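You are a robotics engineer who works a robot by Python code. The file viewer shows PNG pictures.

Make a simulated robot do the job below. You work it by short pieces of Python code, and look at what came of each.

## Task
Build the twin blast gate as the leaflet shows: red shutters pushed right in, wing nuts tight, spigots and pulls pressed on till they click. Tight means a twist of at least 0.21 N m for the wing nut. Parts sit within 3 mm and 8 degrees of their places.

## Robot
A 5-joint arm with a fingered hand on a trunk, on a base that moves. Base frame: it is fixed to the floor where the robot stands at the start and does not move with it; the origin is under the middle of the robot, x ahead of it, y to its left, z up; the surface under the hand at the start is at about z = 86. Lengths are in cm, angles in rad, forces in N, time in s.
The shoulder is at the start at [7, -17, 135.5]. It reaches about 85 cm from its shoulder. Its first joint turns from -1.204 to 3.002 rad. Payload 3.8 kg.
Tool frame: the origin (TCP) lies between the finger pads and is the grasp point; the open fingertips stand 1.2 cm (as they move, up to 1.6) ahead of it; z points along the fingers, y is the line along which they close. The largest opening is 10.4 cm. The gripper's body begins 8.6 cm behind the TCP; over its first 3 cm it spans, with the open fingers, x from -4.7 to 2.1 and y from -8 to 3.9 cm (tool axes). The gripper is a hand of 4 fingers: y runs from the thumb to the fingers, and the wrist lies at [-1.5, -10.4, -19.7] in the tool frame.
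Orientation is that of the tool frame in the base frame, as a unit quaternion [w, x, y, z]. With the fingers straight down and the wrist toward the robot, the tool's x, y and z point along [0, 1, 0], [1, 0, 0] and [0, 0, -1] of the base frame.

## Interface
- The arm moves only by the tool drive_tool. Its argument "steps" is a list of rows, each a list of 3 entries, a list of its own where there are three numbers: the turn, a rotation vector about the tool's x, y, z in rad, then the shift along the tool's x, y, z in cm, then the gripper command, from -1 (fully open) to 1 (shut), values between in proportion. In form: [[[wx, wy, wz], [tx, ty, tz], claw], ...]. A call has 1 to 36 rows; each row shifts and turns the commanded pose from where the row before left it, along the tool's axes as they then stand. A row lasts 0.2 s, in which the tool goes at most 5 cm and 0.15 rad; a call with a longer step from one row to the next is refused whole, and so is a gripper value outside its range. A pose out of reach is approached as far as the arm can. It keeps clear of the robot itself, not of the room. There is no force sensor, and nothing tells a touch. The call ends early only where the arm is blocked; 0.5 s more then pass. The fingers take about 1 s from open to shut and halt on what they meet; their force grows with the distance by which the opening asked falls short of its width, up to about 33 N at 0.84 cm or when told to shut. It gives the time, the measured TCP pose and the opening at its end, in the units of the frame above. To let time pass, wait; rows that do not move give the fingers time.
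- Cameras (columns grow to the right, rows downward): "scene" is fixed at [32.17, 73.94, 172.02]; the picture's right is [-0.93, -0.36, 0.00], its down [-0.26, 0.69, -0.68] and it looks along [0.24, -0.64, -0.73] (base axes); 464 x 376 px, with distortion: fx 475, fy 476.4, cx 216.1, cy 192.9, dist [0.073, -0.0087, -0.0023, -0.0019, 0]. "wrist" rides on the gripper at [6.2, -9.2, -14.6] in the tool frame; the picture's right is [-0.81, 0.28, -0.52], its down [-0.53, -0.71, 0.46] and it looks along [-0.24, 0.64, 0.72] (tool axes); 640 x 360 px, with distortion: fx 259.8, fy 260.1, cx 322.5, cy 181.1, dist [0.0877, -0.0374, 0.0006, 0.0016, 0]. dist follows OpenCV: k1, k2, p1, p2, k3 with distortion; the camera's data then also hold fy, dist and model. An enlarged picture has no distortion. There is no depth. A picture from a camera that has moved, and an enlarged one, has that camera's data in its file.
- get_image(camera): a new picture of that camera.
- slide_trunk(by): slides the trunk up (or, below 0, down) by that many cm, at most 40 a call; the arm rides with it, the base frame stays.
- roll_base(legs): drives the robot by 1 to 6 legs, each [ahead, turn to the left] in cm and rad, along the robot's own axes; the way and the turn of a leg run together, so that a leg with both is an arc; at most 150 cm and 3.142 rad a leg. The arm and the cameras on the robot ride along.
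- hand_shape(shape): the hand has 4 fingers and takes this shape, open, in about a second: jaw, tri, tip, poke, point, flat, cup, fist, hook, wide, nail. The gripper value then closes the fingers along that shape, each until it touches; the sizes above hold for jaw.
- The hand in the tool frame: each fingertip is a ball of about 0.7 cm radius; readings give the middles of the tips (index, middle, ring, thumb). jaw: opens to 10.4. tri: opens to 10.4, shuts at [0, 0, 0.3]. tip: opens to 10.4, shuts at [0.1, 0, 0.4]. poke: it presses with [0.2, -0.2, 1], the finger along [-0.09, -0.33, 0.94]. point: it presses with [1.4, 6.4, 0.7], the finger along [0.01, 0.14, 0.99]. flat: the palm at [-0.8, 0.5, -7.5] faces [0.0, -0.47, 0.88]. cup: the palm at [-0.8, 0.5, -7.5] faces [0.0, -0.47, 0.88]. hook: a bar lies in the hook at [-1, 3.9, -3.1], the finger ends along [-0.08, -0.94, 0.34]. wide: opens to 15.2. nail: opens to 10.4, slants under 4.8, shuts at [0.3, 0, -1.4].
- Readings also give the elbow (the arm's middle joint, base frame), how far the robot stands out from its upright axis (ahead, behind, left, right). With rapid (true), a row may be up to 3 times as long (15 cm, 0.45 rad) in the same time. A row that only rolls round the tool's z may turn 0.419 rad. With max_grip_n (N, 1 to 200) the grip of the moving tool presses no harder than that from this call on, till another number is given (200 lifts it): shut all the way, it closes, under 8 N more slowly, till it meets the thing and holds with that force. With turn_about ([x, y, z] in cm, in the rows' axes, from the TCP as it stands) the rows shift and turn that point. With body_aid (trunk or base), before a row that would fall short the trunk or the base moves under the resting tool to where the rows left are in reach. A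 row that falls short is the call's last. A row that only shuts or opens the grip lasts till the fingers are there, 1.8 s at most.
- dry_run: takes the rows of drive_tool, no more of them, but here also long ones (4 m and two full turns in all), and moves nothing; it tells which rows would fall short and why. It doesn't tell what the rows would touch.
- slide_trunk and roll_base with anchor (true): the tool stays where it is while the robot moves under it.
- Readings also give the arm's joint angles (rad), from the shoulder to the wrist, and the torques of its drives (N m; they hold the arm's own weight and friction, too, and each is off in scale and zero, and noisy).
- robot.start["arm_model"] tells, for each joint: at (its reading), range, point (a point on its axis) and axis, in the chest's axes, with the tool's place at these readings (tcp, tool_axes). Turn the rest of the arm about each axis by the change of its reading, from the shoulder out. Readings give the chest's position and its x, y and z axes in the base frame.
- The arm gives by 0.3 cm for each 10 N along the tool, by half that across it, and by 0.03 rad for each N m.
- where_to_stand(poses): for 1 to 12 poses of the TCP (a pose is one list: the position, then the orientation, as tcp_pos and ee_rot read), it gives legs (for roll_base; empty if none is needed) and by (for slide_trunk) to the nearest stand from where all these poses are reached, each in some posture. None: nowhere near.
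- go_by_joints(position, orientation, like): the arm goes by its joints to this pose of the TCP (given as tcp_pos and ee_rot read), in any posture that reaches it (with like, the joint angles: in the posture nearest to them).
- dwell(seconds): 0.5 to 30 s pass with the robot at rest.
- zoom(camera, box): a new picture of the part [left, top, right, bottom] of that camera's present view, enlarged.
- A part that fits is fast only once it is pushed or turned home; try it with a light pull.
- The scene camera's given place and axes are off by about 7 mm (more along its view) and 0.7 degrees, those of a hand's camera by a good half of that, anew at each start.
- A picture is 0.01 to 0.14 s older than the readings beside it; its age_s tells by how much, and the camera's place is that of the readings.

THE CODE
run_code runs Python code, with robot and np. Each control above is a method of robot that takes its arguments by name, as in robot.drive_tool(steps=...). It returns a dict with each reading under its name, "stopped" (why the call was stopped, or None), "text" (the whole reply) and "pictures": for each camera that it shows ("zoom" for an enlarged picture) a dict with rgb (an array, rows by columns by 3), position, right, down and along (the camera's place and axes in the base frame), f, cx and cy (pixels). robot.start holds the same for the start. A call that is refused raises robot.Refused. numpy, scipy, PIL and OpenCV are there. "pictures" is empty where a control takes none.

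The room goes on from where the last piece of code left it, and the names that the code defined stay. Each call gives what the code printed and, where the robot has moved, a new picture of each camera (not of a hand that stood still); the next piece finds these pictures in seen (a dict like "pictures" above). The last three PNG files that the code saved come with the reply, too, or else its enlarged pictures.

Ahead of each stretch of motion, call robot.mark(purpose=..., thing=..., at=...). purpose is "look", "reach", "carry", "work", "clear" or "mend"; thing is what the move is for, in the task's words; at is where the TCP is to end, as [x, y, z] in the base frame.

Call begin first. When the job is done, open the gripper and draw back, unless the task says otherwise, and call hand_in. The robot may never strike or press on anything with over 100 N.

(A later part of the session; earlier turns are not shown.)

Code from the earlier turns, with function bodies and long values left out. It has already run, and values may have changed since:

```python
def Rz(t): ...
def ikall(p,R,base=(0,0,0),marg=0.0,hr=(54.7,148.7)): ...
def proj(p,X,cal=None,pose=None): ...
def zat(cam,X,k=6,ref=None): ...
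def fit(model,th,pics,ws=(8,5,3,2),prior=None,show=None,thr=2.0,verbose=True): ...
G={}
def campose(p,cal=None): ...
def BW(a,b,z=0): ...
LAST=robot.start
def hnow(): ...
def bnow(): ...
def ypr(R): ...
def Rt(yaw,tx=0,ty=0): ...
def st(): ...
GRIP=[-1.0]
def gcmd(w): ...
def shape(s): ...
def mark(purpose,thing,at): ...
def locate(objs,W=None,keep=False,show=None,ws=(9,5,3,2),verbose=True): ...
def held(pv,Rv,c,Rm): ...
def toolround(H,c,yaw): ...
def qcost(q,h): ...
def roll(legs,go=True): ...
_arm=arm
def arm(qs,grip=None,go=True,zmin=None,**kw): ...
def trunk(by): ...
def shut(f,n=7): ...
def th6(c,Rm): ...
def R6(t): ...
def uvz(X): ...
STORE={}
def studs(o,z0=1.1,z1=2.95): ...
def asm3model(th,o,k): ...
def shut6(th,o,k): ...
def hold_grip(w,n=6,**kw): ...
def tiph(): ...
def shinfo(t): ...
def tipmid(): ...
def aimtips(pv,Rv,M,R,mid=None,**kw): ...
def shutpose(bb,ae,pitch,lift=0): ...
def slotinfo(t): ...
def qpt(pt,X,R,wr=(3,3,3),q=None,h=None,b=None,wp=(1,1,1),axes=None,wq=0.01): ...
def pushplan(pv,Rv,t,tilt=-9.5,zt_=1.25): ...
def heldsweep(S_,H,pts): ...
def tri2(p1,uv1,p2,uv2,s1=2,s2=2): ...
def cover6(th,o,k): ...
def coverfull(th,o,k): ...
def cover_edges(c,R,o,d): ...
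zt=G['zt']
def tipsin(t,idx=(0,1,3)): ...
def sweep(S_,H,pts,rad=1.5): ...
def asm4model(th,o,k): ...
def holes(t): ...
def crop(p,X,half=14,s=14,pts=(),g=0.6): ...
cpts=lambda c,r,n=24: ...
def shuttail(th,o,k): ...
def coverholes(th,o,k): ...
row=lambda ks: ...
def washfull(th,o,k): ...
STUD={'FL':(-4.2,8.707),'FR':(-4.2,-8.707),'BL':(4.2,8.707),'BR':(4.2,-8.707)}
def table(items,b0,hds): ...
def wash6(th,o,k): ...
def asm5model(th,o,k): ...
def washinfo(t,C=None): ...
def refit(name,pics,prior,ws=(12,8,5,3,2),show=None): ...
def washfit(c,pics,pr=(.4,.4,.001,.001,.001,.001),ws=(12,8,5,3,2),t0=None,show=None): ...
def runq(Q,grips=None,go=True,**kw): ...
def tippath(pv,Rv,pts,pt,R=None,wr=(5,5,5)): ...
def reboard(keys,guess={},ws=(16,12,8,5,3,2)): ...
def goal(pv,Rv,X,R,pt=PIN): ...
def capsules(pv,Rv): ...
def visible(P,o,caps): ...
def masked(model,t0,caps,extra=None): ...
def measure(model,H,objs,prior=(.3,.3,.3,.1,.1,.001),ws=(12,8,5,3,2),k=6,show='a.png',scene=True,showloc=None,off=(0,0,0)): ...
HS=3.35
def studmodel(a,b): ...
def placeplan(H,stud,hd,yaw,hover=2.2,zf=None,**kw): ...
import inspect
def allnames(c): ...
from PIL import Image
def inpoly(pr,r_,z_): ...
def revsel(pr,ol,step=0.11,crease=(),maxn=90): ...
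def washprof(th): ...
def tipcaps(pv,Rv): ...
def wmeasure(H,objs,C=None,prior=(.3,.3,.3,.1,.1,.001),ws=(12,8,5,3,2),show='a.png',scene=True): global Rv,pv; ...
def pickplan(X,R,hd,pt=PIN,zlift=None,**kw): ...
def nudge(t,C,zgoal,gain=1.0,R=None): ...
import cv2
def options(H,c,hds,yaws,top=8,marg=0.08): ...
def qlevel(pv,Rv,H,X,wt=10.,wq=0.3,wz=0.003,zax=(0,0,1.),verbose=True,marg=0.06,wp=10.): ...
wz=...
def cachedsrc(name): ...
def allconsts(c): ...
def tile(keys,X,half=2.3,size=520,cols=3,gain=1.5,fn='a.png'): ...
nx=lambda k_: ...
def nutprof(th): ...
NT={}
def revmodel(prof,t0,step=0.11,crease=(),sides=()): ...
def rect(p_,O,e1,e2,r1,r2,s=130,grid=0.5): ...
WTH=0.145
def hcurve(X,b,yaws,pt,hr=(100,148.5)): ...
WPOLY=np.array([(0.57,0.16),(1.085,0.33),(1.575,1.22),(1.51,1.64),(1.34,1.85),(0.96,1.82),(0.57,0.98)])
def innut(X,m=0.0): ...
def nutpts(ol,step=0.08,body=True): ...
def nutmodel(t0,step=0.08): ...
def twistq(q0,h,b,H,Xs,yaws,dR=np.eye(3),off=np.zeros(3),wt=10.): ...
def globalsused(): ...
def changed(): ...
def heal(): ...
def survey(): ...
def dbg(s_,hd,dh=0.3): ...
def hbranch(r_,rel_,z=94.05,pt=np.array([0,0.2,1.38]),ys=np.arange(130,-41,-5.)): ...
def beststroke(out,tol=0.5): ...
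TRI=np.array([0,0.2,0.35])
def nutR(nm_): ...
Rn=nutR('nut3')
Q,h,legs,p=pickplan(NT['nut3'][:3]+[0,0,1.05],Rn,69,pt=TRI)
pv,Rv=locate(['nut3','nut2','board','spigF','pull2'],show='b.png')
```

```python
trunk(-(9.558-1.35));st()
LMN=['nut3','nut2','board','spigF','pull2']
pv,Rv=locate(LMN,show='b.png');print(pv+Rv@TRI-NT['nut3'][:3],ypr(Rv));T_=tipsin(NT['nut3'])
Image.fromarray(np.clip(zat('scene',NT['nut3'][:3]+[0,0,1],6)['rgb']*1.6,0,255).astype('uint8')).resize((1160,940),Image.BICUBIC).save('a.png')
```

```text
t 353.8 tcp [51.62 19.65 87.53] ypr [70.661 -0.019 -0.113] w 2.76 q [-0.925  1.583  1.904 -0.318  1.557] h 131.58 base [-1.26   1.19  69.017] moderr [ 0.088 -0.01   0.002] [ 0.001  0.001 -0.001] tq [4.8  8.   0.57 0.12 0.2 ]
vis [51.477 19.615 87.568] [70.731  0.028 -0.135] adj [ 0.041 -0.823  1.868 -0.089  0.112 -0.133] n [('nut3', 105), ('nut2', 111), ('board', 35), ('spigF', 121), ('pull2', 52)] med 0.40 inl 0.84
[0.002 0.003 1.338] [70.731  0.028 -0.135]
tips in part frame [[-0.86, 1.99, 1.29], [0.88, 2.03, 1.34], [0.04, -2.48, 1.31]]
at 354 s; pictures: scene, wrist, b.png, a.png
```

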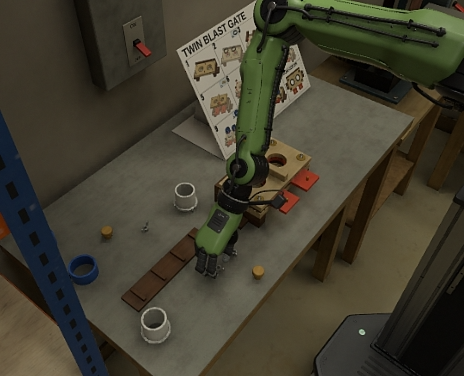

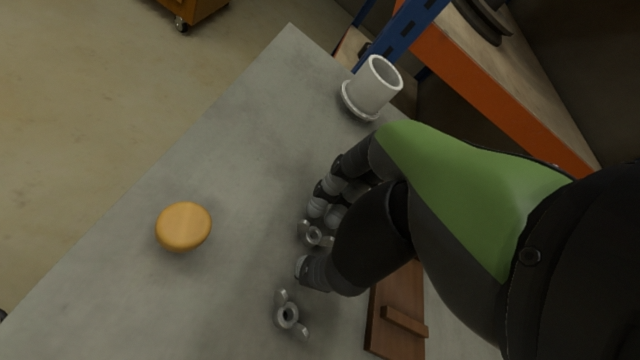

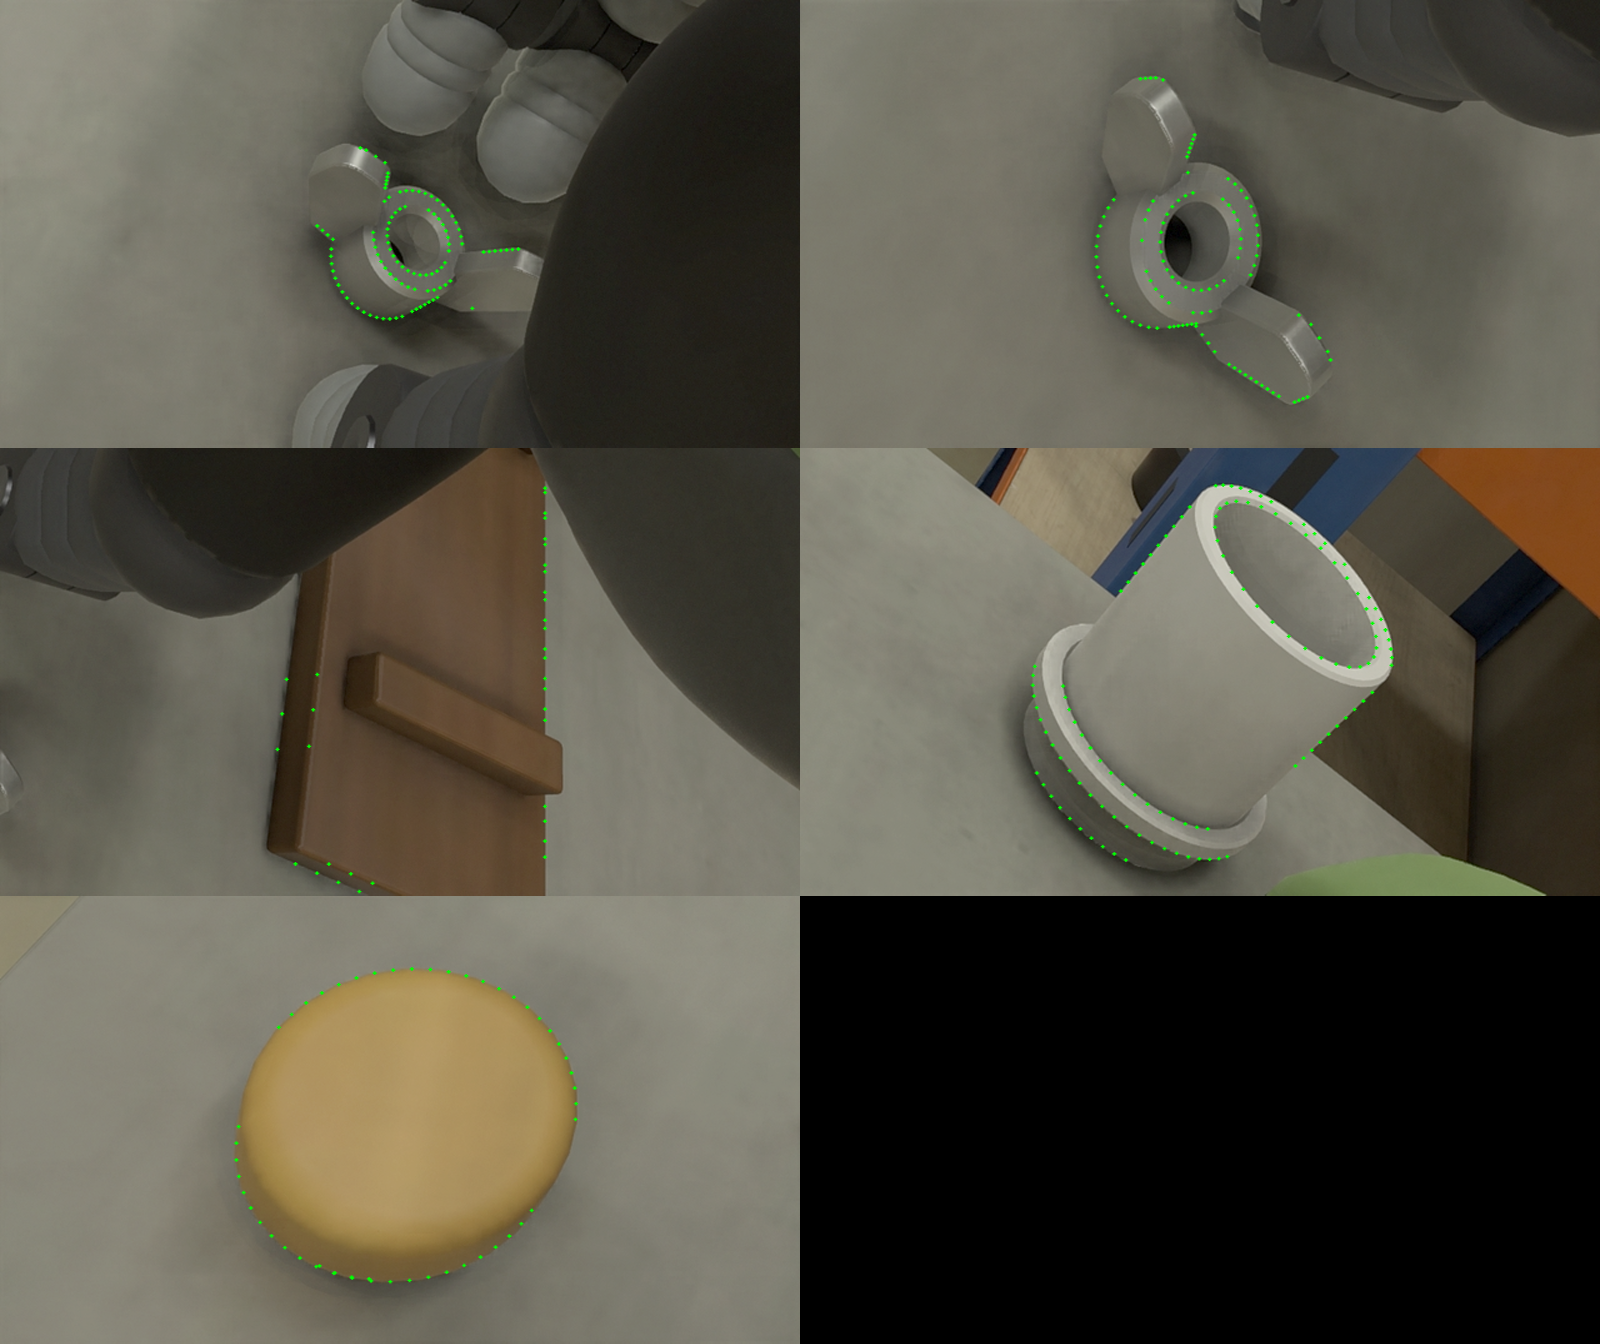

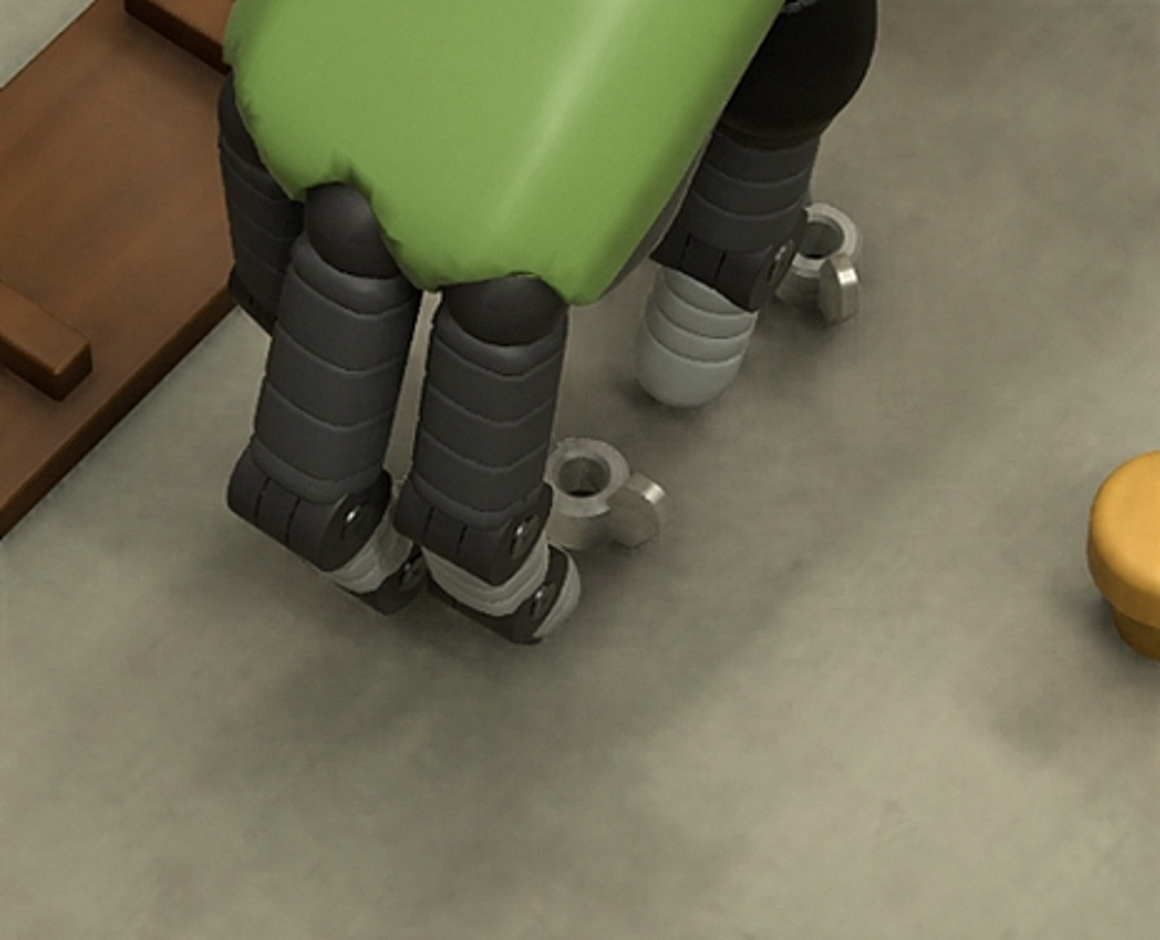

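```python
def fcaps(pv,Rv):
    ft=np.array(LAST['fingertips']);sh=LAST['shape'];C_=[]
    if sh=='tri':
        for i in(0,1): C_+=[(ft[i],ft[i]+[0,0.8,-1.6],0.76),(ft[i]+[0,0.8,-1.6],[ft[i][0],ft[i][1]+2.4,-3.6],1.0),([ft[i][0],ft[i][1]+2.4,-3.6],[ft[i][0]*0.8-0.2,2.6,-7.2],1.1)]
        C_+=[(ft[3],ft[3]+[0,-0.7,-2.0],0.8),(ft[3]+[0,-0.7,-2.0],[0,-2.8,-5],1.05),([0,-2.6,-5.2],[-0.3,-2.2,-8],1.55)]
    else: return tipcaps(pv,Rv)
    return [(pv+Rv@np.array(a,float),pv+Rv@np.array(b,float),r) for a,b,r in C_]
def nmeasure(H,objs,C=None,prior=(.3,.3,.3,.1,.1,.2),ws=(12,8,5,3,2),show='a.png',scene=True,t0=None,caps=None):
    global pv,Rv
    pv,Rv=locate(objs,verbose=False);W=locate.W;t=th6(pv+Rv@H[0],Rv@H[1]) if t0 is None else np.array(t0);X=t[:3]+[0,0,0.9]
    pics=[wz(W,X,6)]+([zat('scene',X,6)] if scene else [])
    if caps is not None: pics[0].pop('mask',None)
    for w_ in (ws[:3],ws[2:]):
        t=fit(masked(nutmodel(t),t,fcaps(pv,Rv) if caps is None else caps(pv,Rv)),t,pics,ws=w_,prior=list(prior),show=show,verbose=w_[-1]==ws[-1])
    A=Rz(G['ba']).T;print('tilt',np.degrees(A[:2,:2]@t[3:5]).round(1),'wing %.1f rel tool %.1f'%(np.degrees(t[5]),(np.degrees(t[5])-ypr(Rv)[0])%180-90),'' if C is None else ('off',(A@(t[:3]-C)).round(3)))
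    tipsin(t);measure.pics=pics;return t,held(pv,Rv,t[:3],R6(t))
trunk(-0.3);shut(7,7);st()
t,H=nmeasure(None,LMN[1:],NT['nut3'][:3],t0=NT['nut3']);print(H[0])
```

```text
t 356.9 tcp [51.54 19.58 87.29] ypr [70.661 -0.019 -0.113] w 0.21 q [-0.925  1.581  1.902 -0.316  1.557] h 131.46 base [-1.3    1.2   69.017] moderr [ 0.014 -0.042 -0.078] [0. 0. 0.] tq [4.86 8.47 0.84 0.07 0.24]
fit [51.7   19.599 85.779 -0.168  0.03  -0.175] n 23 med 0.18 inl 0.91
tilt [-9.7 -1.3] wing -10.0 rel tool 9.3 ('off', array([ 0.213, -0.143, -0.101]))
tips in part frame [[-1.08, 0.77, 1.16], [0.8, 0.54, 1.24], [-0.35, -1.2, 0.97]]
[-0.147  0.056  1.533]
at 357 s; pictures: scene, wrist, a.png
```

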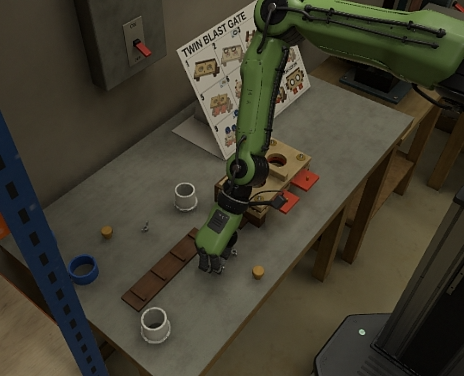

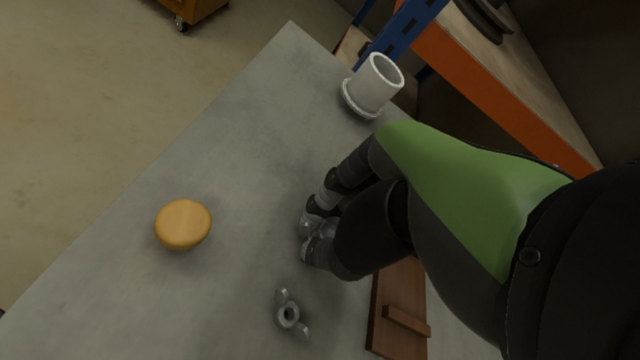

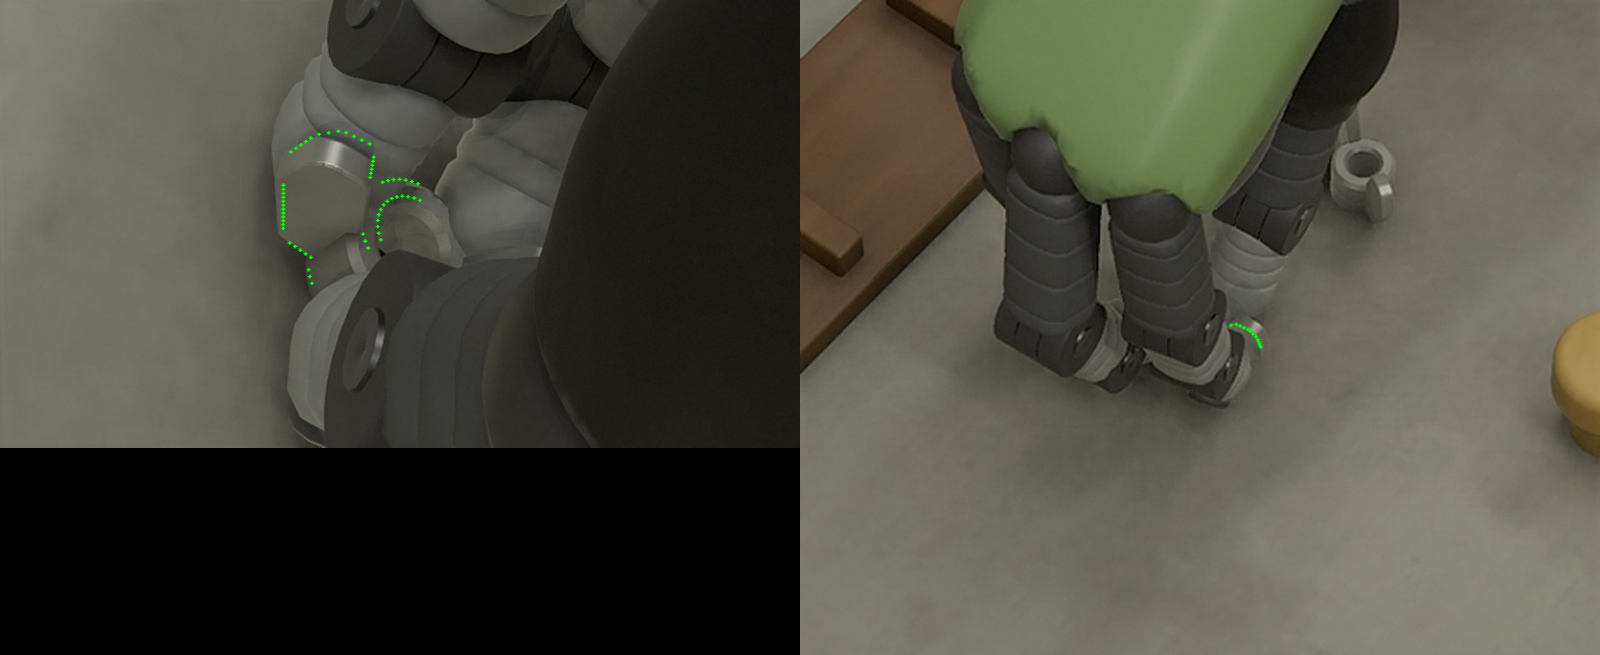

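```python
print(np.array(LAST['fingertips']))
def big(p_,X,half=2.6,size=900,gain=None):
    uv=proj(p_,np.array(X))[0];o=campose(p_)[0];s=half*p_['f']/np.linalg.norm(np.array(X)-o)
    M=np.array([[size/2/s,0,size/2-uv[0]*size/2/s],[0,size/2/s,size/2-uv[1]*size/2/s]])
    im=cv2.warpAffine(p_['rgb'],M,(size,size),flags=cv2.INTER_CUBIC).astype(float);im=np.clip(im*(gain or 210/np.percentile(im,97)),0,255).astype('uint8').copy();return im,M
def drawnut(p_,t,X=None,half=2.6,size=800,caps=None):
    im,M=big(p_,t[:3]+[0,0,0.9] if X is None else X,half,size);o=campose(p_)[0];P,_=nutmodel(t,0.1)(t,o,0)
    for u_,v_ in proj(p_,P)@M[:,:2].T+M[:,2]: cv2.circle(im,(int(u_),int(v_)),2,(0,255,0),-1)
    return im
Image.fromarray(np.hstack([big(measure.pics[0],NT['nut3'][:3]+[0,0,0.9],size=800)[0],drawnut(measure.pics[0],NT['nut3'])])).save('a.png')
```

```text
[[ 1.07  0.82  0.52]
 [-0.82  0.92  0.4 ]
 [-2.43 -0.52 -6.34]
 [ 0.03 -1.    0.37]]
at 357 s; pictures: a.png
```

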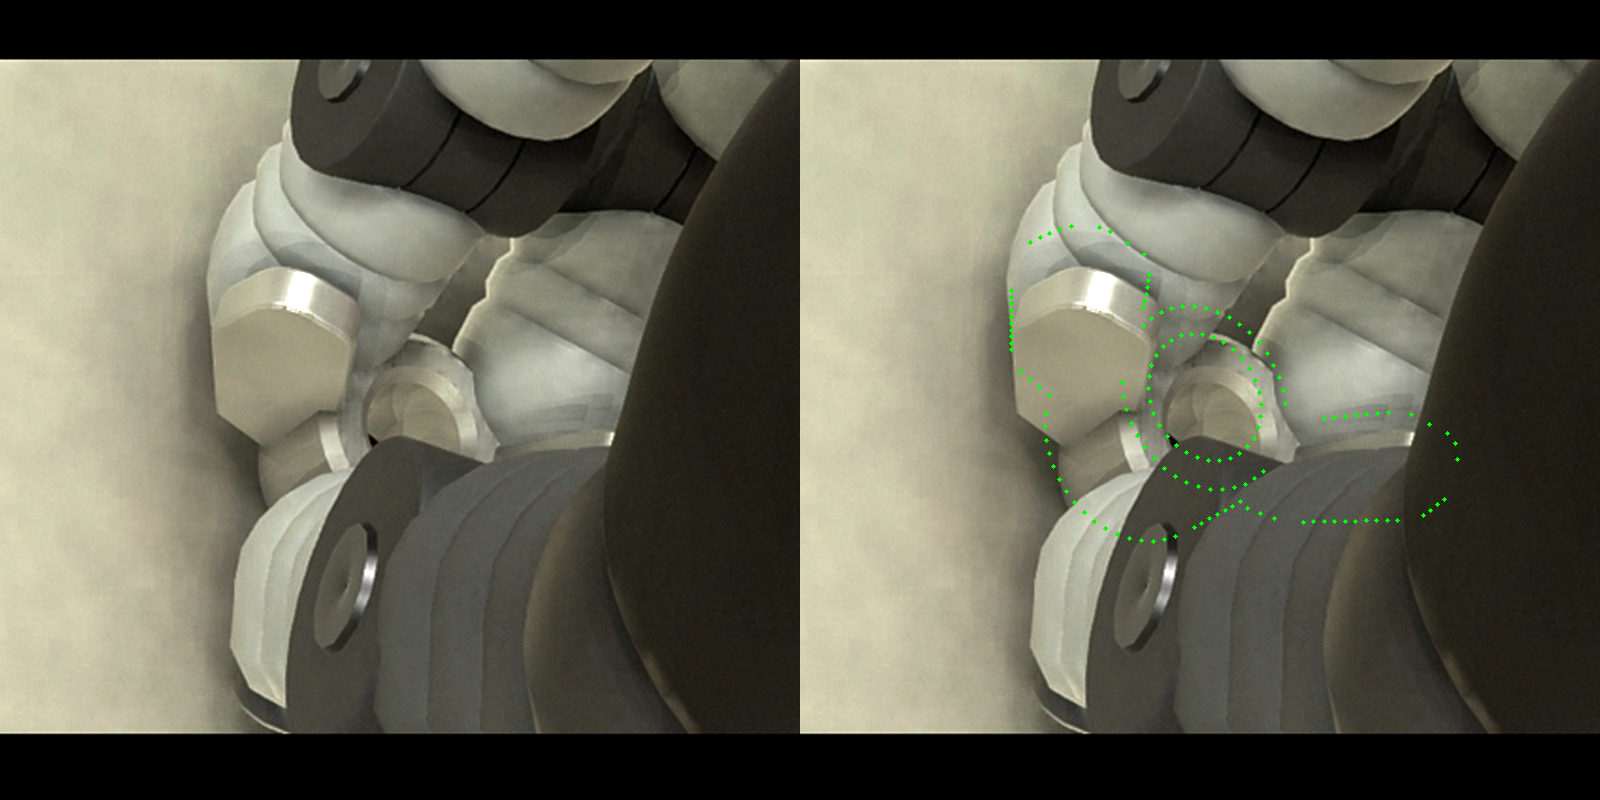

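```python
def tonorm(p_,M,pts):
    uv=(np.array(pts,float)-M[:,2])/M[0,0];return np.c_[(uv[:,0]-p_['cx'])/p_['f'],(uv[:,1]-p_['cy'])/p_['f']]
def polymask(p_,polys):
    m=np.ones(p_['rgb'].shape[:2],'uint8')
    for pl in polys: cv2.fillPoly(m,[np.round(pl*p_['f']+[p_['cx'],p_['cy']]).astype('int32')],0)
    return m.astype(bool)
p0_=measure.pics[0];_,M_=big(p0_,NT['nut3'][:3]+[0,0,0.9],size=800)
TRIMASK=[tonorm(p0_,M_,[(215,800),(215,600),(245,505),(315,462),(365,445),(400,422),(480,448),(595,435),(630,310),(800,0),(1400,0),(1400,800)]),
         tonorm(p0_,M_,[(365,365),(395,335),(440,250),(400,200),(365,290)]),tonorm(p0_,M_,[(462,345),(478,420),(505,445),(620,420),(620,250),(480,250)])]
def nfit(pics,t,prior,ws=(12,8,5,3,2),show='a.png'):
    for w_ in (ws[:3],ws[2:]): t=fit(nutmodel(t,0.06),t,pics,ws=w_,prior=list(prior),show=None,verbose=w_[-1]==ws[-1])
    if show: Image.fromarray(np.hstack([drawnut(p_,t) for p_ in pics])).save(show)
    print('tilt',np.degrees(Rz(G['ba']).T[:2,:2]@t[3:5]).round(1),'wing %.1f rel tool %.1f'%(np.degrees(t[5]),(np.degrees(t[5])-ypr(Rv)[0])%180-90));tipsin(t);return t
p0_['mask']=polymask(p0_,TRIMASK)
t0=NT['nut3'].copy();t0[:3]+=Rv@[0,-0.25,0]
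ta=nfit([p0_],t0,(.3,.3,.0001,.0001,.0001,.2),show='a.png');print(held(pv,Rv,ta[:3],R6(ta))[0])
tb=nfit([p0_],ta,(.3,.3,.3,.1,.1,.2),ws=(6,5,4,3,2),show='b.png');print(held(pv,Rv,tb[:3],R6(tb))[0],tb[2]-zt)
```

```text
fit [51.582 19.605 85.88   0.001 -0.    -0.276] n 65 med 0.63 inl 0.69
tilt [0.1 0. ] wing -15.8 rel tool 3.5
tips in part frame [[-1.05, 0.86, 0.91], [0.84, 0.85, 1.03], [-0.13, -1.01, 1.06]]
[-0.034  0.022  1.432]
fit [51.461 19.409 86.25  -0.043 -0.033 -0.257] n 93 med 0.41 inl 0.83
tilt [-1.8 -2.6] wing -14.7 rel tool 4.6
tips in part frame [[-0.95, 1.09, 0.62], [0.95, 1.03, 0.66], [-0.05, -0.81, 0.67]]
[ 0.015 -0.203  1.061] 0.36970680555614877
at 357 s; pictures: a.png, b.png
```

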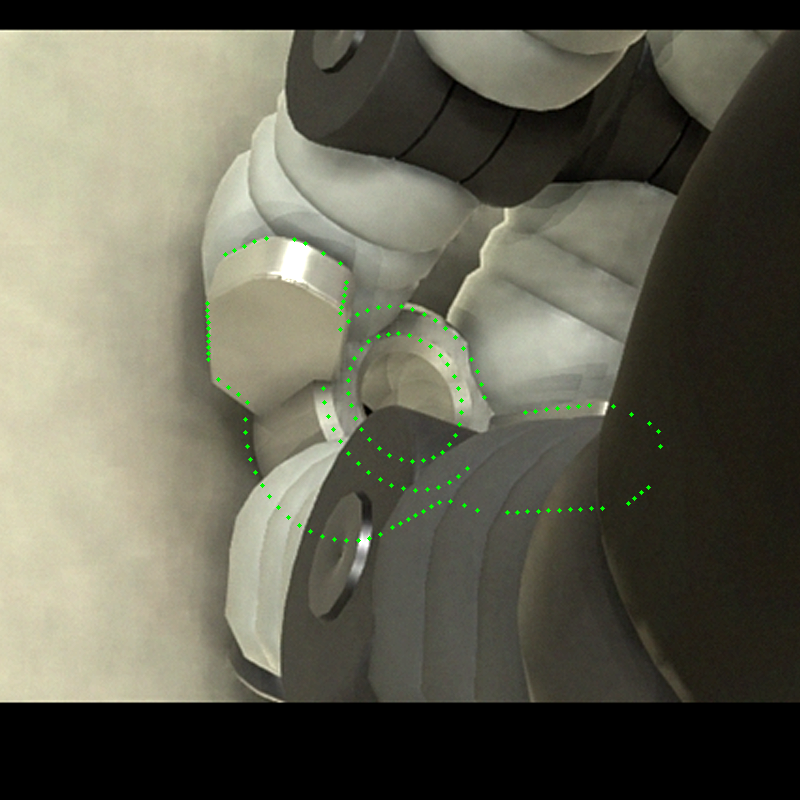

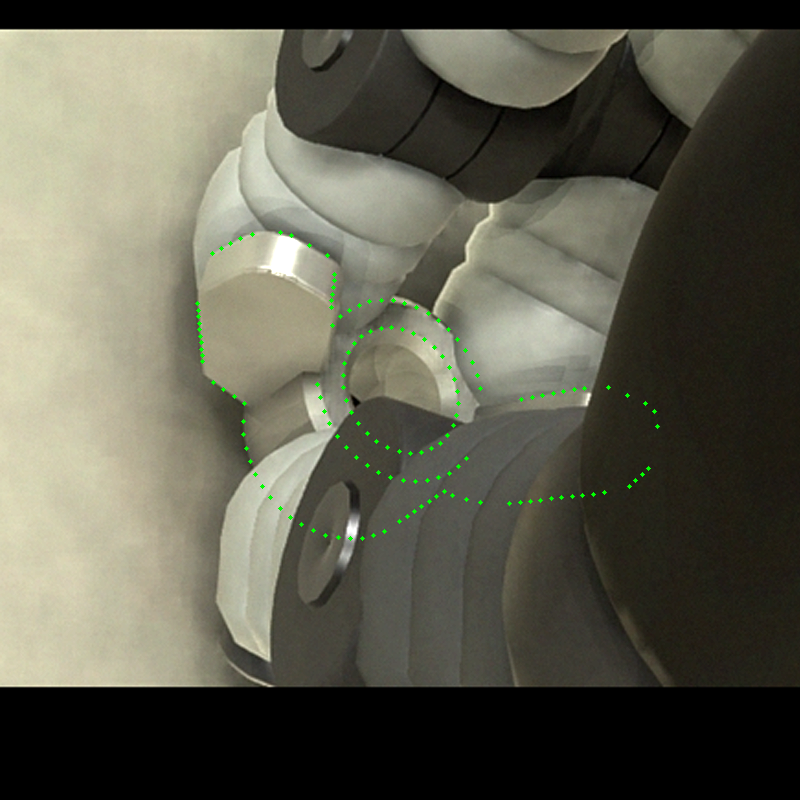

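```python
def nutpts2(ol,step=0.06):
    P,T=nutpts(ol,step);P=list(P);T=list(T);pr=np.array(nutprof([0]*6))
    I,ph=revsel(pr,ol,step,crease=(3,6));k_=(I==3)|(I==6);I,ph=I[k_],ph[k_]
    P2=list(np.c_[pr[I,0]*np.cos(ph),pr[I,0]*np.sin(ph),pr[I,1]]);T2=list(np.c_[-np.sin(ph),np.cos(ph),0*ph])
    sy=np.sign(ol[1])
    for sx in(1,-1):
        for a_,b_ in zip(WPOLY[:-1],WPOLY[1:]):
            d=b_-a_;L=np.linalg.norm(d);n3=np.array([sx*d[1],0,-d[0]])/L
            for s in np.linspace(0.2,0.8,max(2,int(L/step))):
                x=a_+d*s;X=np.array([sx*x[0],sy*WTH,x[1]]);V=ol-X;V/=np.linalg.norm(V)
                if V@n3>0.15: P2.append(X-0.03*n3);T2.append(np.array([sx*d[0],0,d[1]])/L)
    P2=np.array(P2);T2=np.array(T2);V=ol-P2;V/=np.linalg.norm(V,axis=1)[:,None]
    ok=~innut(P2[:,None]+V[:,None]*np.linspace(0.1,3.5,60)[None,:,None],0.03).any(1)
    ok&=~((np.abs(P2[:,1])<WTH+0.03)&(np.linalg.norm(P2[:,:2],axis=1)>0.55)&(np.linalg.norm(P2[:,:2],axis=1)<0.72))
    return np.vstack([P,P2[ok]]),np.vstack([T,T2[ok]])
def nutmodel2(t0,step=0.06):
    memo={}
    def m(th,o,k):
        key=tuple(np.round(o,0))
        if key not in memo: memo[key]=nutpts2(R6(t0).T@(o-t0[:3]),step)
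        P,T=memo[key];R=R6(th);return P@R.T+th[:3],T@R.T
    return m
def drawnut(p_,t,X=None,half=1.9,size=800,model=None):
    im,M=big(p_,t[:3]+[0,0,0.9] if X is None else X,half,size);o=campose(p_)[0];P,_=(model or nutmodel2)(t,0.1)(t,o,0);uv=proj(p_,P)
    if 'mask' in p_: uv=uv[p_['mask'][np.clip(uv[:,1].astype(int),0,p_['mask'].shape[0]-1),np.clip(uv[:,0].astype(int),0,p_['mask'].shape[1]-1)]]
    for u_,v_ in uv@M[:,:2].T+M[:,2]: cv2.circle(im,(int(u_),int(v_)),2,(0,255,0),-1)
    return im
res=[]
for tx_ in (-6,0,6):
    for ty_ in (-6,0,6):
        t0=ta.copy();t0[3:5]=np.radians([tx_,ty_]);t0[:3]+=[0,0,1.2]-R6(t0)@[0,0,1.2];t0[2]=zt+0.04
        t0=fit(nutmodel(t0,0.06),t0,[p0_],ws=(8,6,4),prior=[.3,.3,.0005,.02,.02,.2],verbose=False)
        print(tx_,ty_,end=' ');t0=fit(nutmodel2(t0),t0,[p0_],ws=(4,3,2),prior=[.3,.3,.002,.1,.1,.2]);res.append(t0)
Image.fromarray(np.hstack([drawnut(p0_,res[4]),drawnut(p0_,res[0])])).save('a.png')
```

```text
-6 -6 fit [51.677 19.53  85.921 -0.079 -0.058 -0.256] n 135 med 0.4 inl 0.83
-6 0 fit [51.676 19.53  85.921 -0.079 -0.058 -0.256] n 136 med 0.4 inl 0.82
-6 6 fit [51.473 19.533 85.921 -0.077  0.097 -0.243] n 85 med 0.47 inl 0.74
0 -6 fit [51.677 19.53  85.921 -0.079 -0.058 -0.256] n 135 med 0.39 inl 0.82
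0 0 fit [51.677 19.53  85.921 -0.079 -0.059 -0.256] n 136 med 0.41 inl 0.81
0 6 fit [51.539 19.553 85.921 -0.064  0.034 -0.236] n 92 med 0.45 inl 0.74
6 -6 fit [51.676 19.53  85.921 -0.079 -0.058 -0.256] n 137 med 0.39 inl 0.8
6 0 fit [51.674 19.533 85.921 -0.077 -0.057 -0.255] n 139 med 0.45 inl 0.8
6 6 fit [51.505 19.649 85.921  0.016  0.071 -0.25 ] n 104 med 0.56 inl 0.69
at 357 s; pictures: a.png
```

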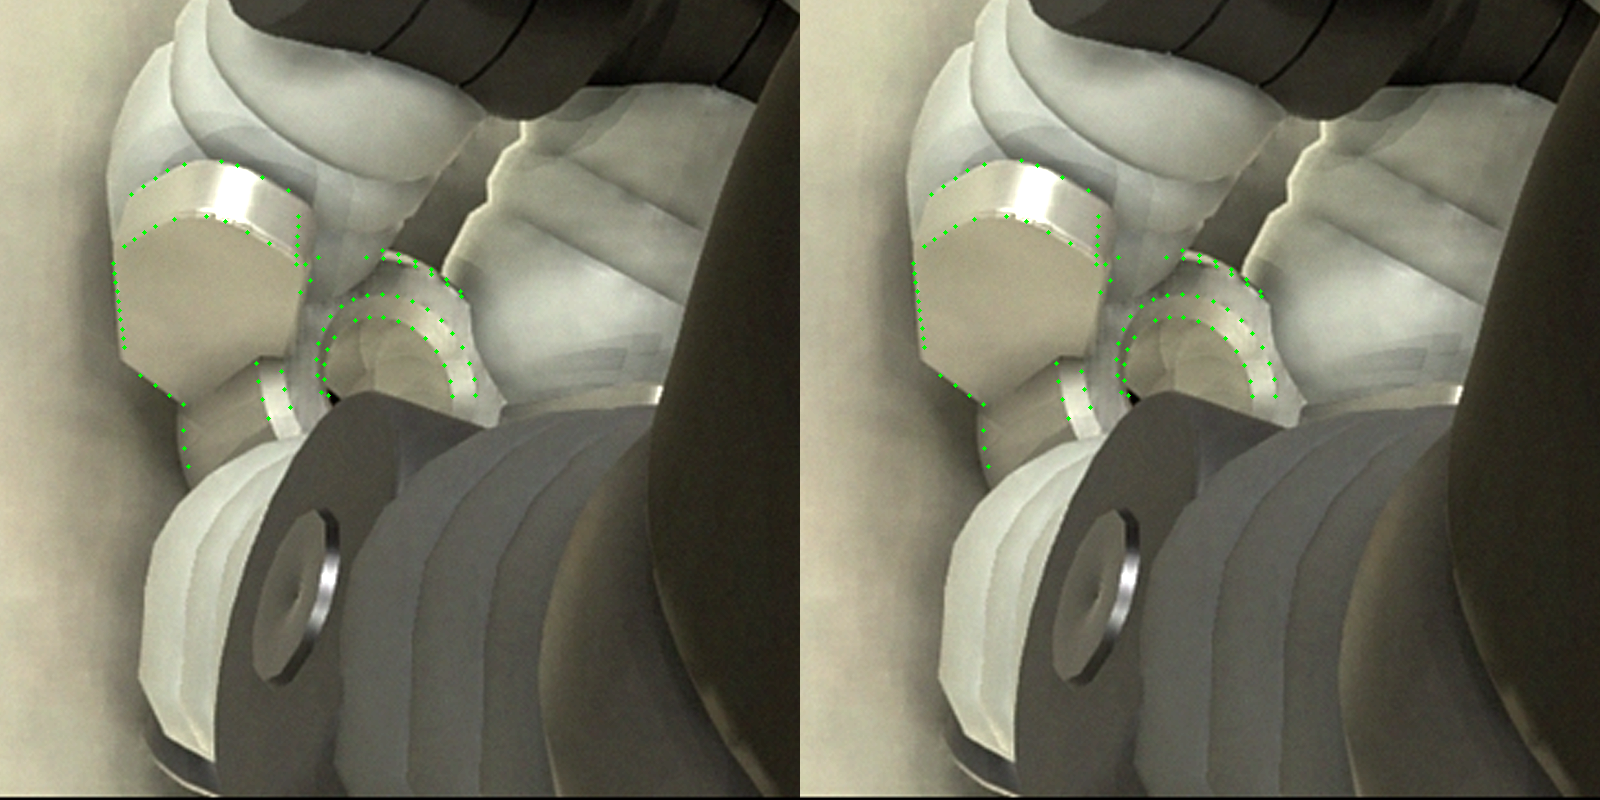

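```python
ims=[]
for k_ in ['nut3h','nut1i','nut1e','nut3f','nut2h','nut2d']:
    p_={k:v for k,v in STORE[k_].items() if k!='mask'};t0=NT[k_[:4]].copy()
    t0=fit(nutmodel(t0,0.06),t0,[p_],ws=(8,5,3),prior=[.3,.3,.0005,.0001,.0001,.2],verbose=False)
    t1=fit(nutmodel2(t0),t0,[p_],ws=(3,2),prior=[.5,.5,.5,.1,.1,.2],verbose=False);print(k_,(t1-t0)[:3].round(2),np.degrees(t1[3:5]).round(1))
    ims.append(drawnut(p_,t0,half=2.6,size=530))
Image.fromarray(np.vstack([np.hstack(ims[:3]),np.hstack(ims[3:])])).save('a.png')
```

```text
nut3h [-0.07 -0.03  0.13] [0.6 0.5]
nut1i [-0.26 -0.08  0.24] [-0.2  0.5]
nut1e [-0.1  -0.19  0.25] [-1.1  0.4]
nut3f [ 0.02 -0.06  0.15] [-1.1 -0.7]
nut2h [-0.1  -0.03  0.24] [-0.2  1. ]
nut2d [-0.05  0.02  0.14] [ 0. -0.]
at 357 s; pictures: a.png
```

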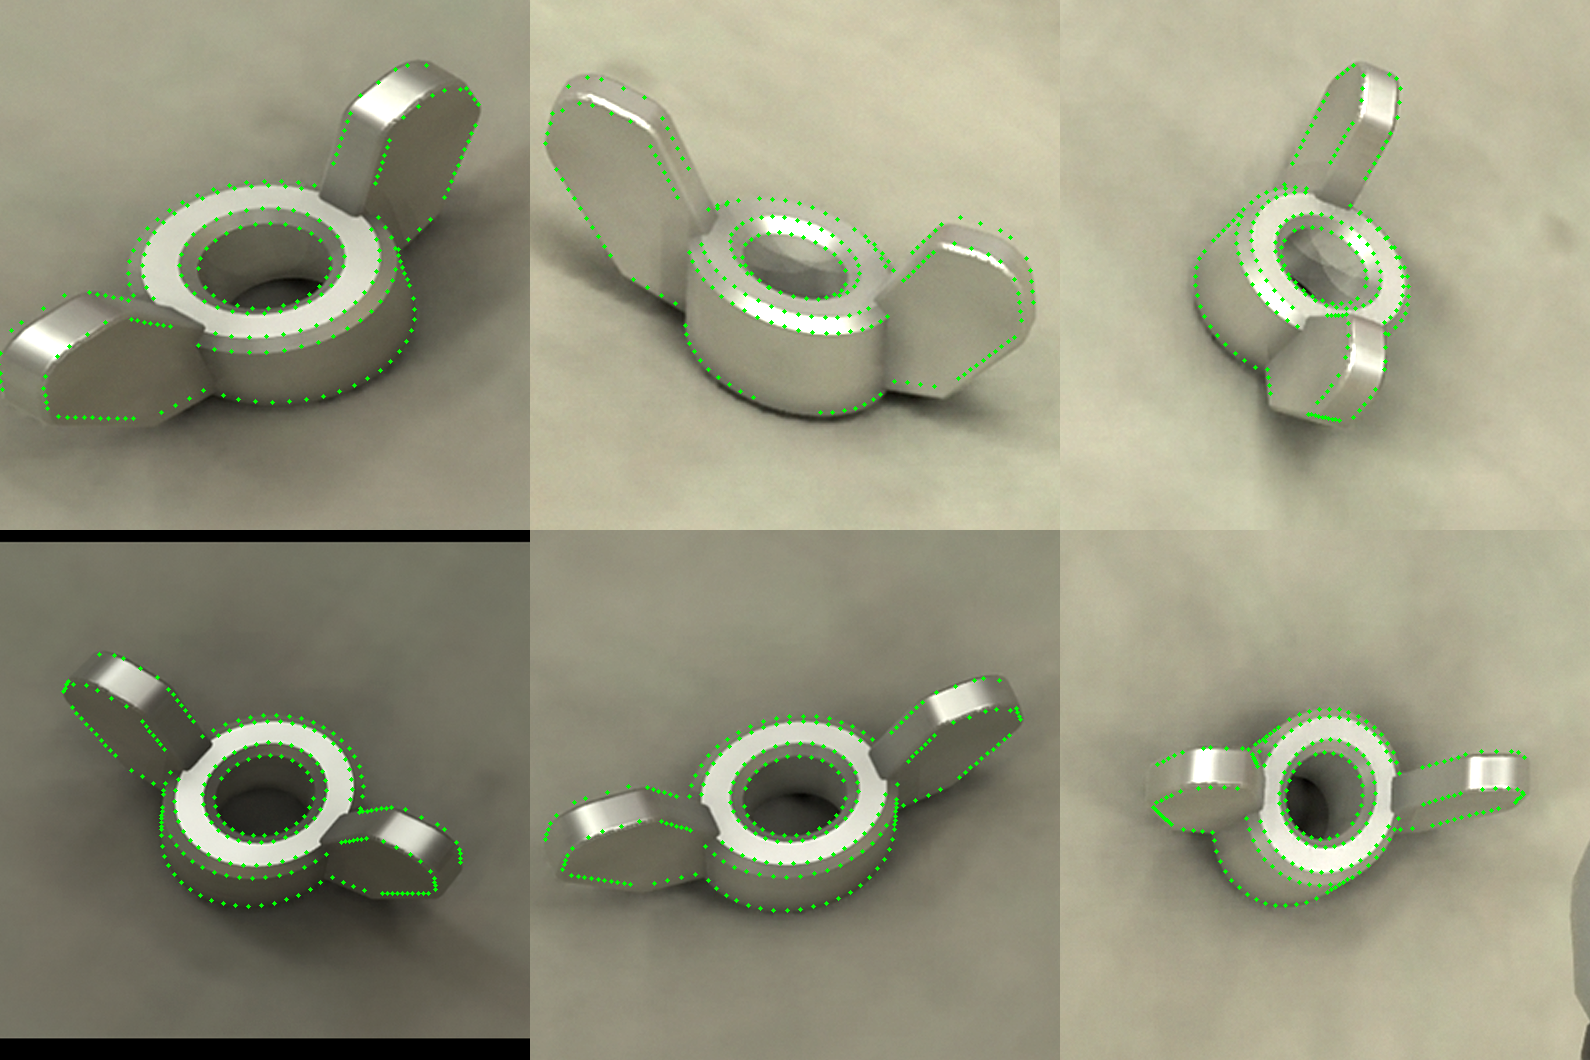

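```python
WPOLY=np.array([(0.55,0.135),(1.10,0.315),(1.605,1.22),(1.535,1.65),(1.35,1.86),(0.94,1.825),(0.545,0.98)])
for k_ in ['nut3h','nut1i','nut1e','nut3f','nut2h','nut2d']:
    p_={k:v for k,v in STORE[k_].items() if k!='mask'};t0=NT[k_[:4]].copy()
    t0=fit(nutmodel(t0,0.06),t0,[p_],ws=(8,5,3),prior=[.3,.3,.0005,.0001,.0001,.2],verbose=False)
    t1=fit(nutmodel2(t0),t0,[p_],ws=(3,2),prior=[.5,.5,.5,.1,.1,.2],verbose=False);print(k_,(t1-t0)[:3].round(2),np.degrees(t1[3:5]).round(1))
t1=fit(nutmodel2(res[4]),res[4],[p0_],ws=(4,3,2),prior=[.3,.3,.002,.1,.1,.2])
t2=fit(nutmodel2(res[4]),res[4],[p0_],ws=(4,3,2),prior=[.5,.5,.5,.1,.1,.2])
for t_ in(t1,t2): tipsin(t_);print(held(pv,Rv,t_[:3],R6(t_))[0])
Image.fromarray(np.hstack([drawnut(p0_,t1),drawnut(p0_,t2)])).save('a.png')
```

```text
nut3h [-0.08 -0.05  0.16] [-0.   0.5]
nut1i [-0.01 -0.    0.02] [ 0.2 -0. ]
nut1e [-0.08 -0.14  0.2 ] [-0.3  0.5]
nut3f [ 0.02 -0.06  0.14] [-0.8 -0.5]
nut2h [-0.07 -0.03  0.17] [-0.3  0.5]
nut2d [-0.07  0.02  0.17] [-0.3  0.5]
fit [51.659 19.549 85.921 -0.054 -0.04  -0.251] n 135 med 0.28 inl 0.9
fit [51.658 19.548 85.922 -0.053 -0.04  -0.252] n 134 med 0.28 inl 0.9
tips in part frame [[-1.07, 0.89, 0.96], [0.82, 0.82, 0.99], [-0.19, -1.02, 0.99]]
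[-0.125 -0.006  1.391]
tips in part frame [[-1.07, 0.89, 0.96], [0.82, 0.82, 0.98], [-0.19, -1.02, 0.99]]
[-0.124 -0.006  1.389]
at 357 s; pictures: a.png
```

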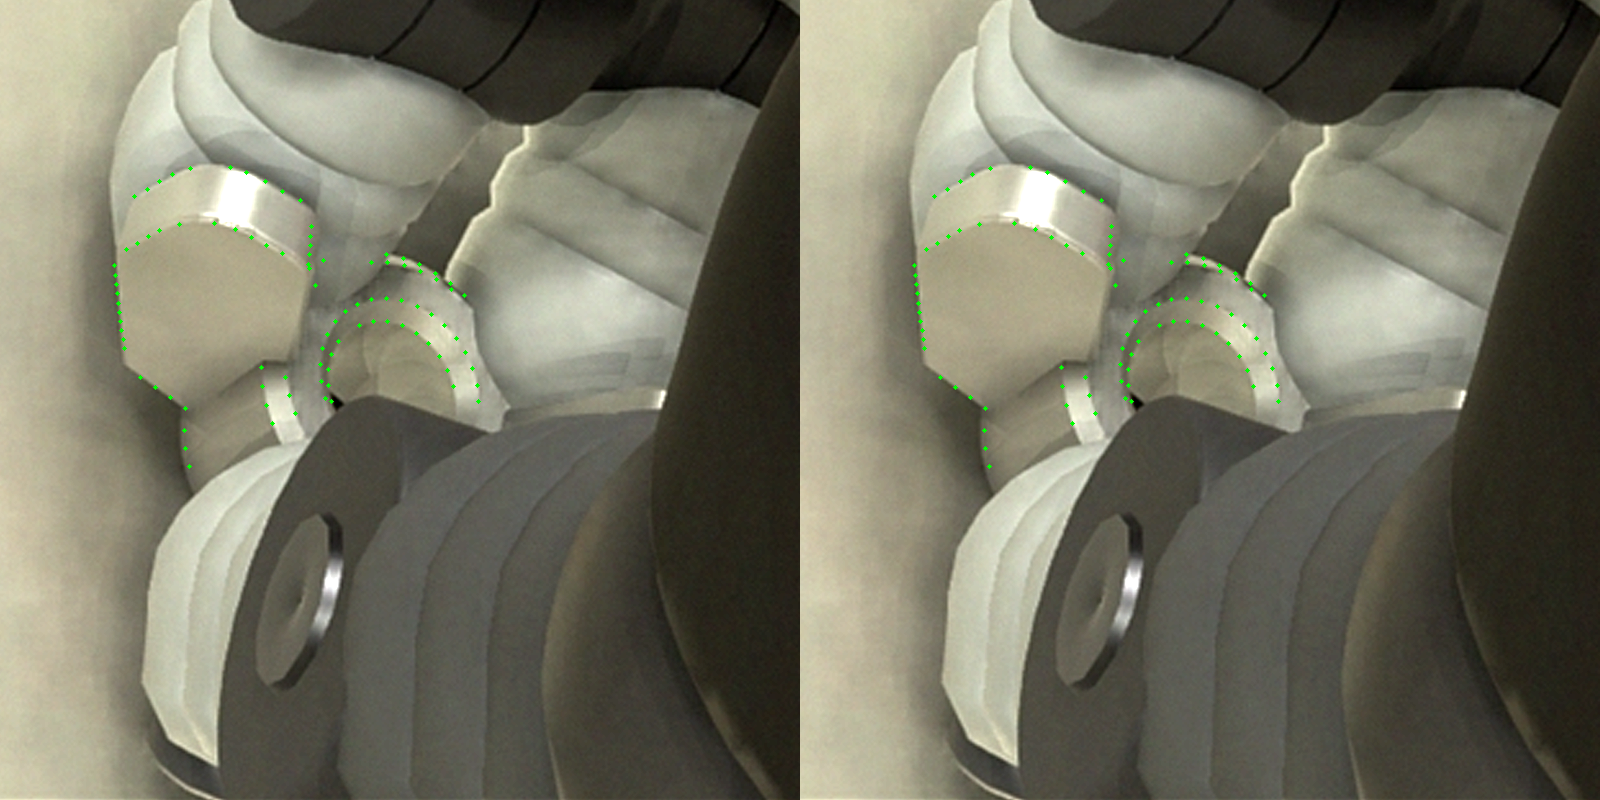

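```python
H=held(pv,Rv,t2[:3],R6(t2))
def twistoptions(H,s_,hds,y0s,span=50,b=None):
    X=BW(*STUD[s_],HS-0.15);out=[]
    for hd in hds:
        bb=np.r_[(bnow() if b is None else b)[:2],np.radians(hd)];hs_={}
        for yw in range(120,-41,-10):
            p_,R_=toolround(H,X,yw);o=ikall(p_,R_,bb,marg=0.05,hr=(100,148.3))
            if o: hs_[yw]=min(o,key=lambda x:qcost(*x))
        print('hd %3.0f '%hd,' '.join('%d:%.1f'%(k,v[1]) for k,v in hs_.items()))
twistoptions(H,'FL',range(42,60,3),None)
twistoptions(H,'BL',range(42,60,3),None)
```

```text
hd  42  120:130.2 110:131.2 100:132.1 90:132.9 80:133.4 70:133.5 60:133.3 50:132.6 40:131.6 30:130.8 20:131.6 0:134.1
hd  45  120:133.0 110:133.8 100:134.6 90:135.3 80:135.8 70:135.9 60:135.7 50:135.0 40:133.9 30:132.5 20:132.3 0:136.2 -10:130.5
hd  48  120:135.3 110:136.0 100:136.8 90:137.4 80:137.9 70:138.2 60:138.1 50:137.5 40:136.4 30:134.6 20:133.3 0:137.7 -10:133.6
hd  51  120:137.3 110:138.0 100:138.7 90:139.4 80:140.0 70:140.3 60:140.4 50:140.1 40:139.2 30:137.4 20:134.9 10:141.8 0:138.7 -10:135.9 -20:132.8
hd  54  110:139.7 100:140.4 90:141.2 80:141.9 70:142.4 60:142.7 50:142.9 40:142.7 30:142.2 20:138.9 10:140.8 0:139.4 -10:137.7 -20:135.8
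hd  57  110:141.2 100:142.0 90:142.9 80:143.7 70:144.4 60:145.1 50:145.8 40:147.0 0:139.8 -10:139.2 -20:138.2 -30:137.1
hd  42  120:126.4 110:127.8 100:129.3 90:130.7 80:131.9 70:132.8 60:133.3 50:133.5 40:133.4 30:133.2 20:133.8 0:147.1 -10:140.1 -20:133.9
hd  45  120:129.6 110:130.8 100:132.1 90:133.3 80:134.4 70:135.2 60:135.8 50:135.9 40:135.6 30:135.1 20:135.0 0:148.2 -10:142.4 -20:137.8 -30:132.9
hd  48  120:132.1 110:133.2 100:134.4 90:135.6 80:136.7 70:137.5 60:138.0 50:138.2 40:137.8 30:137.1 20:136.5 -10:144.3 -20:140.8 -30:137.5
hd  51  120:134.2 110:135.3 100:136.5 90:137.6 80:138.7 70:139.6 60:140.2 50:140.4 40:140.2 30:139.4 20:138.2 -10:145.9 -20:143.3 -30:141.1 -40:138.9
hd  54  120:136.0 110:137.1 100:138.2 90:139.5 80:140.6 70:141.6 60:142.3 50:142.7 40:142.7 30:142.0 20:140.5 10:139.1 -10:147.1 -20:145.5 -30:144.1 -40:142.9
hd  57  110:138.6 100:139.8 90:141.1 80:142.3 70:143.4 60:144.3 50:145.0 40:145.3 30:145.1 20:143.7 10:140.8 -10:148.1 -20:147.3 -30:146.7 -40:146.2
at 357 s; pictures: none, as the robot has not moved
```

```python
def nmeas(H,objs,C=None,prior=(.1,.1,.1,.05,.05,.1),ws=(7,5,4,3,2),show='a.png',scene=False):
    """nut in the tri grip, wrist view"""
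    global pv,Rv
    pv,Rv=locate(objs,verbose=False);W=locate.W;t=th6(pv+Rv@H[0],Rv@H[1]);X=t[:3]+[0,0,0.9];p_=wz(W,X,6);p_['mask']=polymask(p_,TRIMASK)
    t=fit(nutmodel(t,0.06),t,[p_],ws=ws[:2],prior=list(prior),verbose=False);t=fit(nutmodel2(t),t,[p_],ws=ws[2:],prior=list(prior))
    S_=zat('scene',X,6);measure.pics=[p_,S_]
    if show: Image.fromarray(np.hstack([drawnut(p_,t,half=2.3),drawnut(S_,t,half=3.2,model=nutmodel)])).save(show)
    A=Rz(G['ba']).T;Hn=held(pv,Rv,t[:3],R6(t))
    print('tilt',np.degrees(A[:2,:2]@t[3:5]).round(1),'wing %.1f rel tool %.1f'%(np.degrees(t[5]),(np.degrees(t[5])-ypr(Rv)[0])%180-90),'' if C is None else ('off',(A@(t[:3]-C)).round(3)),'H',Hn[0].round(3))
    return t,Hn
Q,h,legs,p=placeplan(H,'FL',54,76,hover=2.0)
mark('carry','wing nut',p-[0,0,2.2])
trunk(h-hnow());st()
t,H=nmeas(H,['nut2','board','pull2'])
```

```text
q [-0.97  1.45  1.88 -0.03  1.17] h 144.2 lift 12.8 [0.7 3.1] (np.float64(21.306376228662486), 'leaflet') {'table': 10.1, 'wall': 43.3, 'leaflet': 20.6, 'pull2': 7.6, 'asm': 1.2}
t 358.7 tcp [ 51.61  19.49 100.22] ypr [70.661 -0.019 -0.113] w 0.09 q [-0.925  1.581  1.901 -0.314  1.555] h 144.27 base [-1.17   1.12  69.017] moderr [-0.058 -0.048  0.048] [ 0.001  0.001 -0.002] tq [4.53 8.01 0.71 0.12 0.21]
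fit [51.543 19.406 98.918 -0.055 -0.026 -0.293] n 130 med 0.26 inl 0.81
tilt [-2.6 -2.4] wing -16.8 rel tool 2.5  H [-0.061 -0.114  1.247]
at 359 s; pictures: scene, wrist, a.png
```

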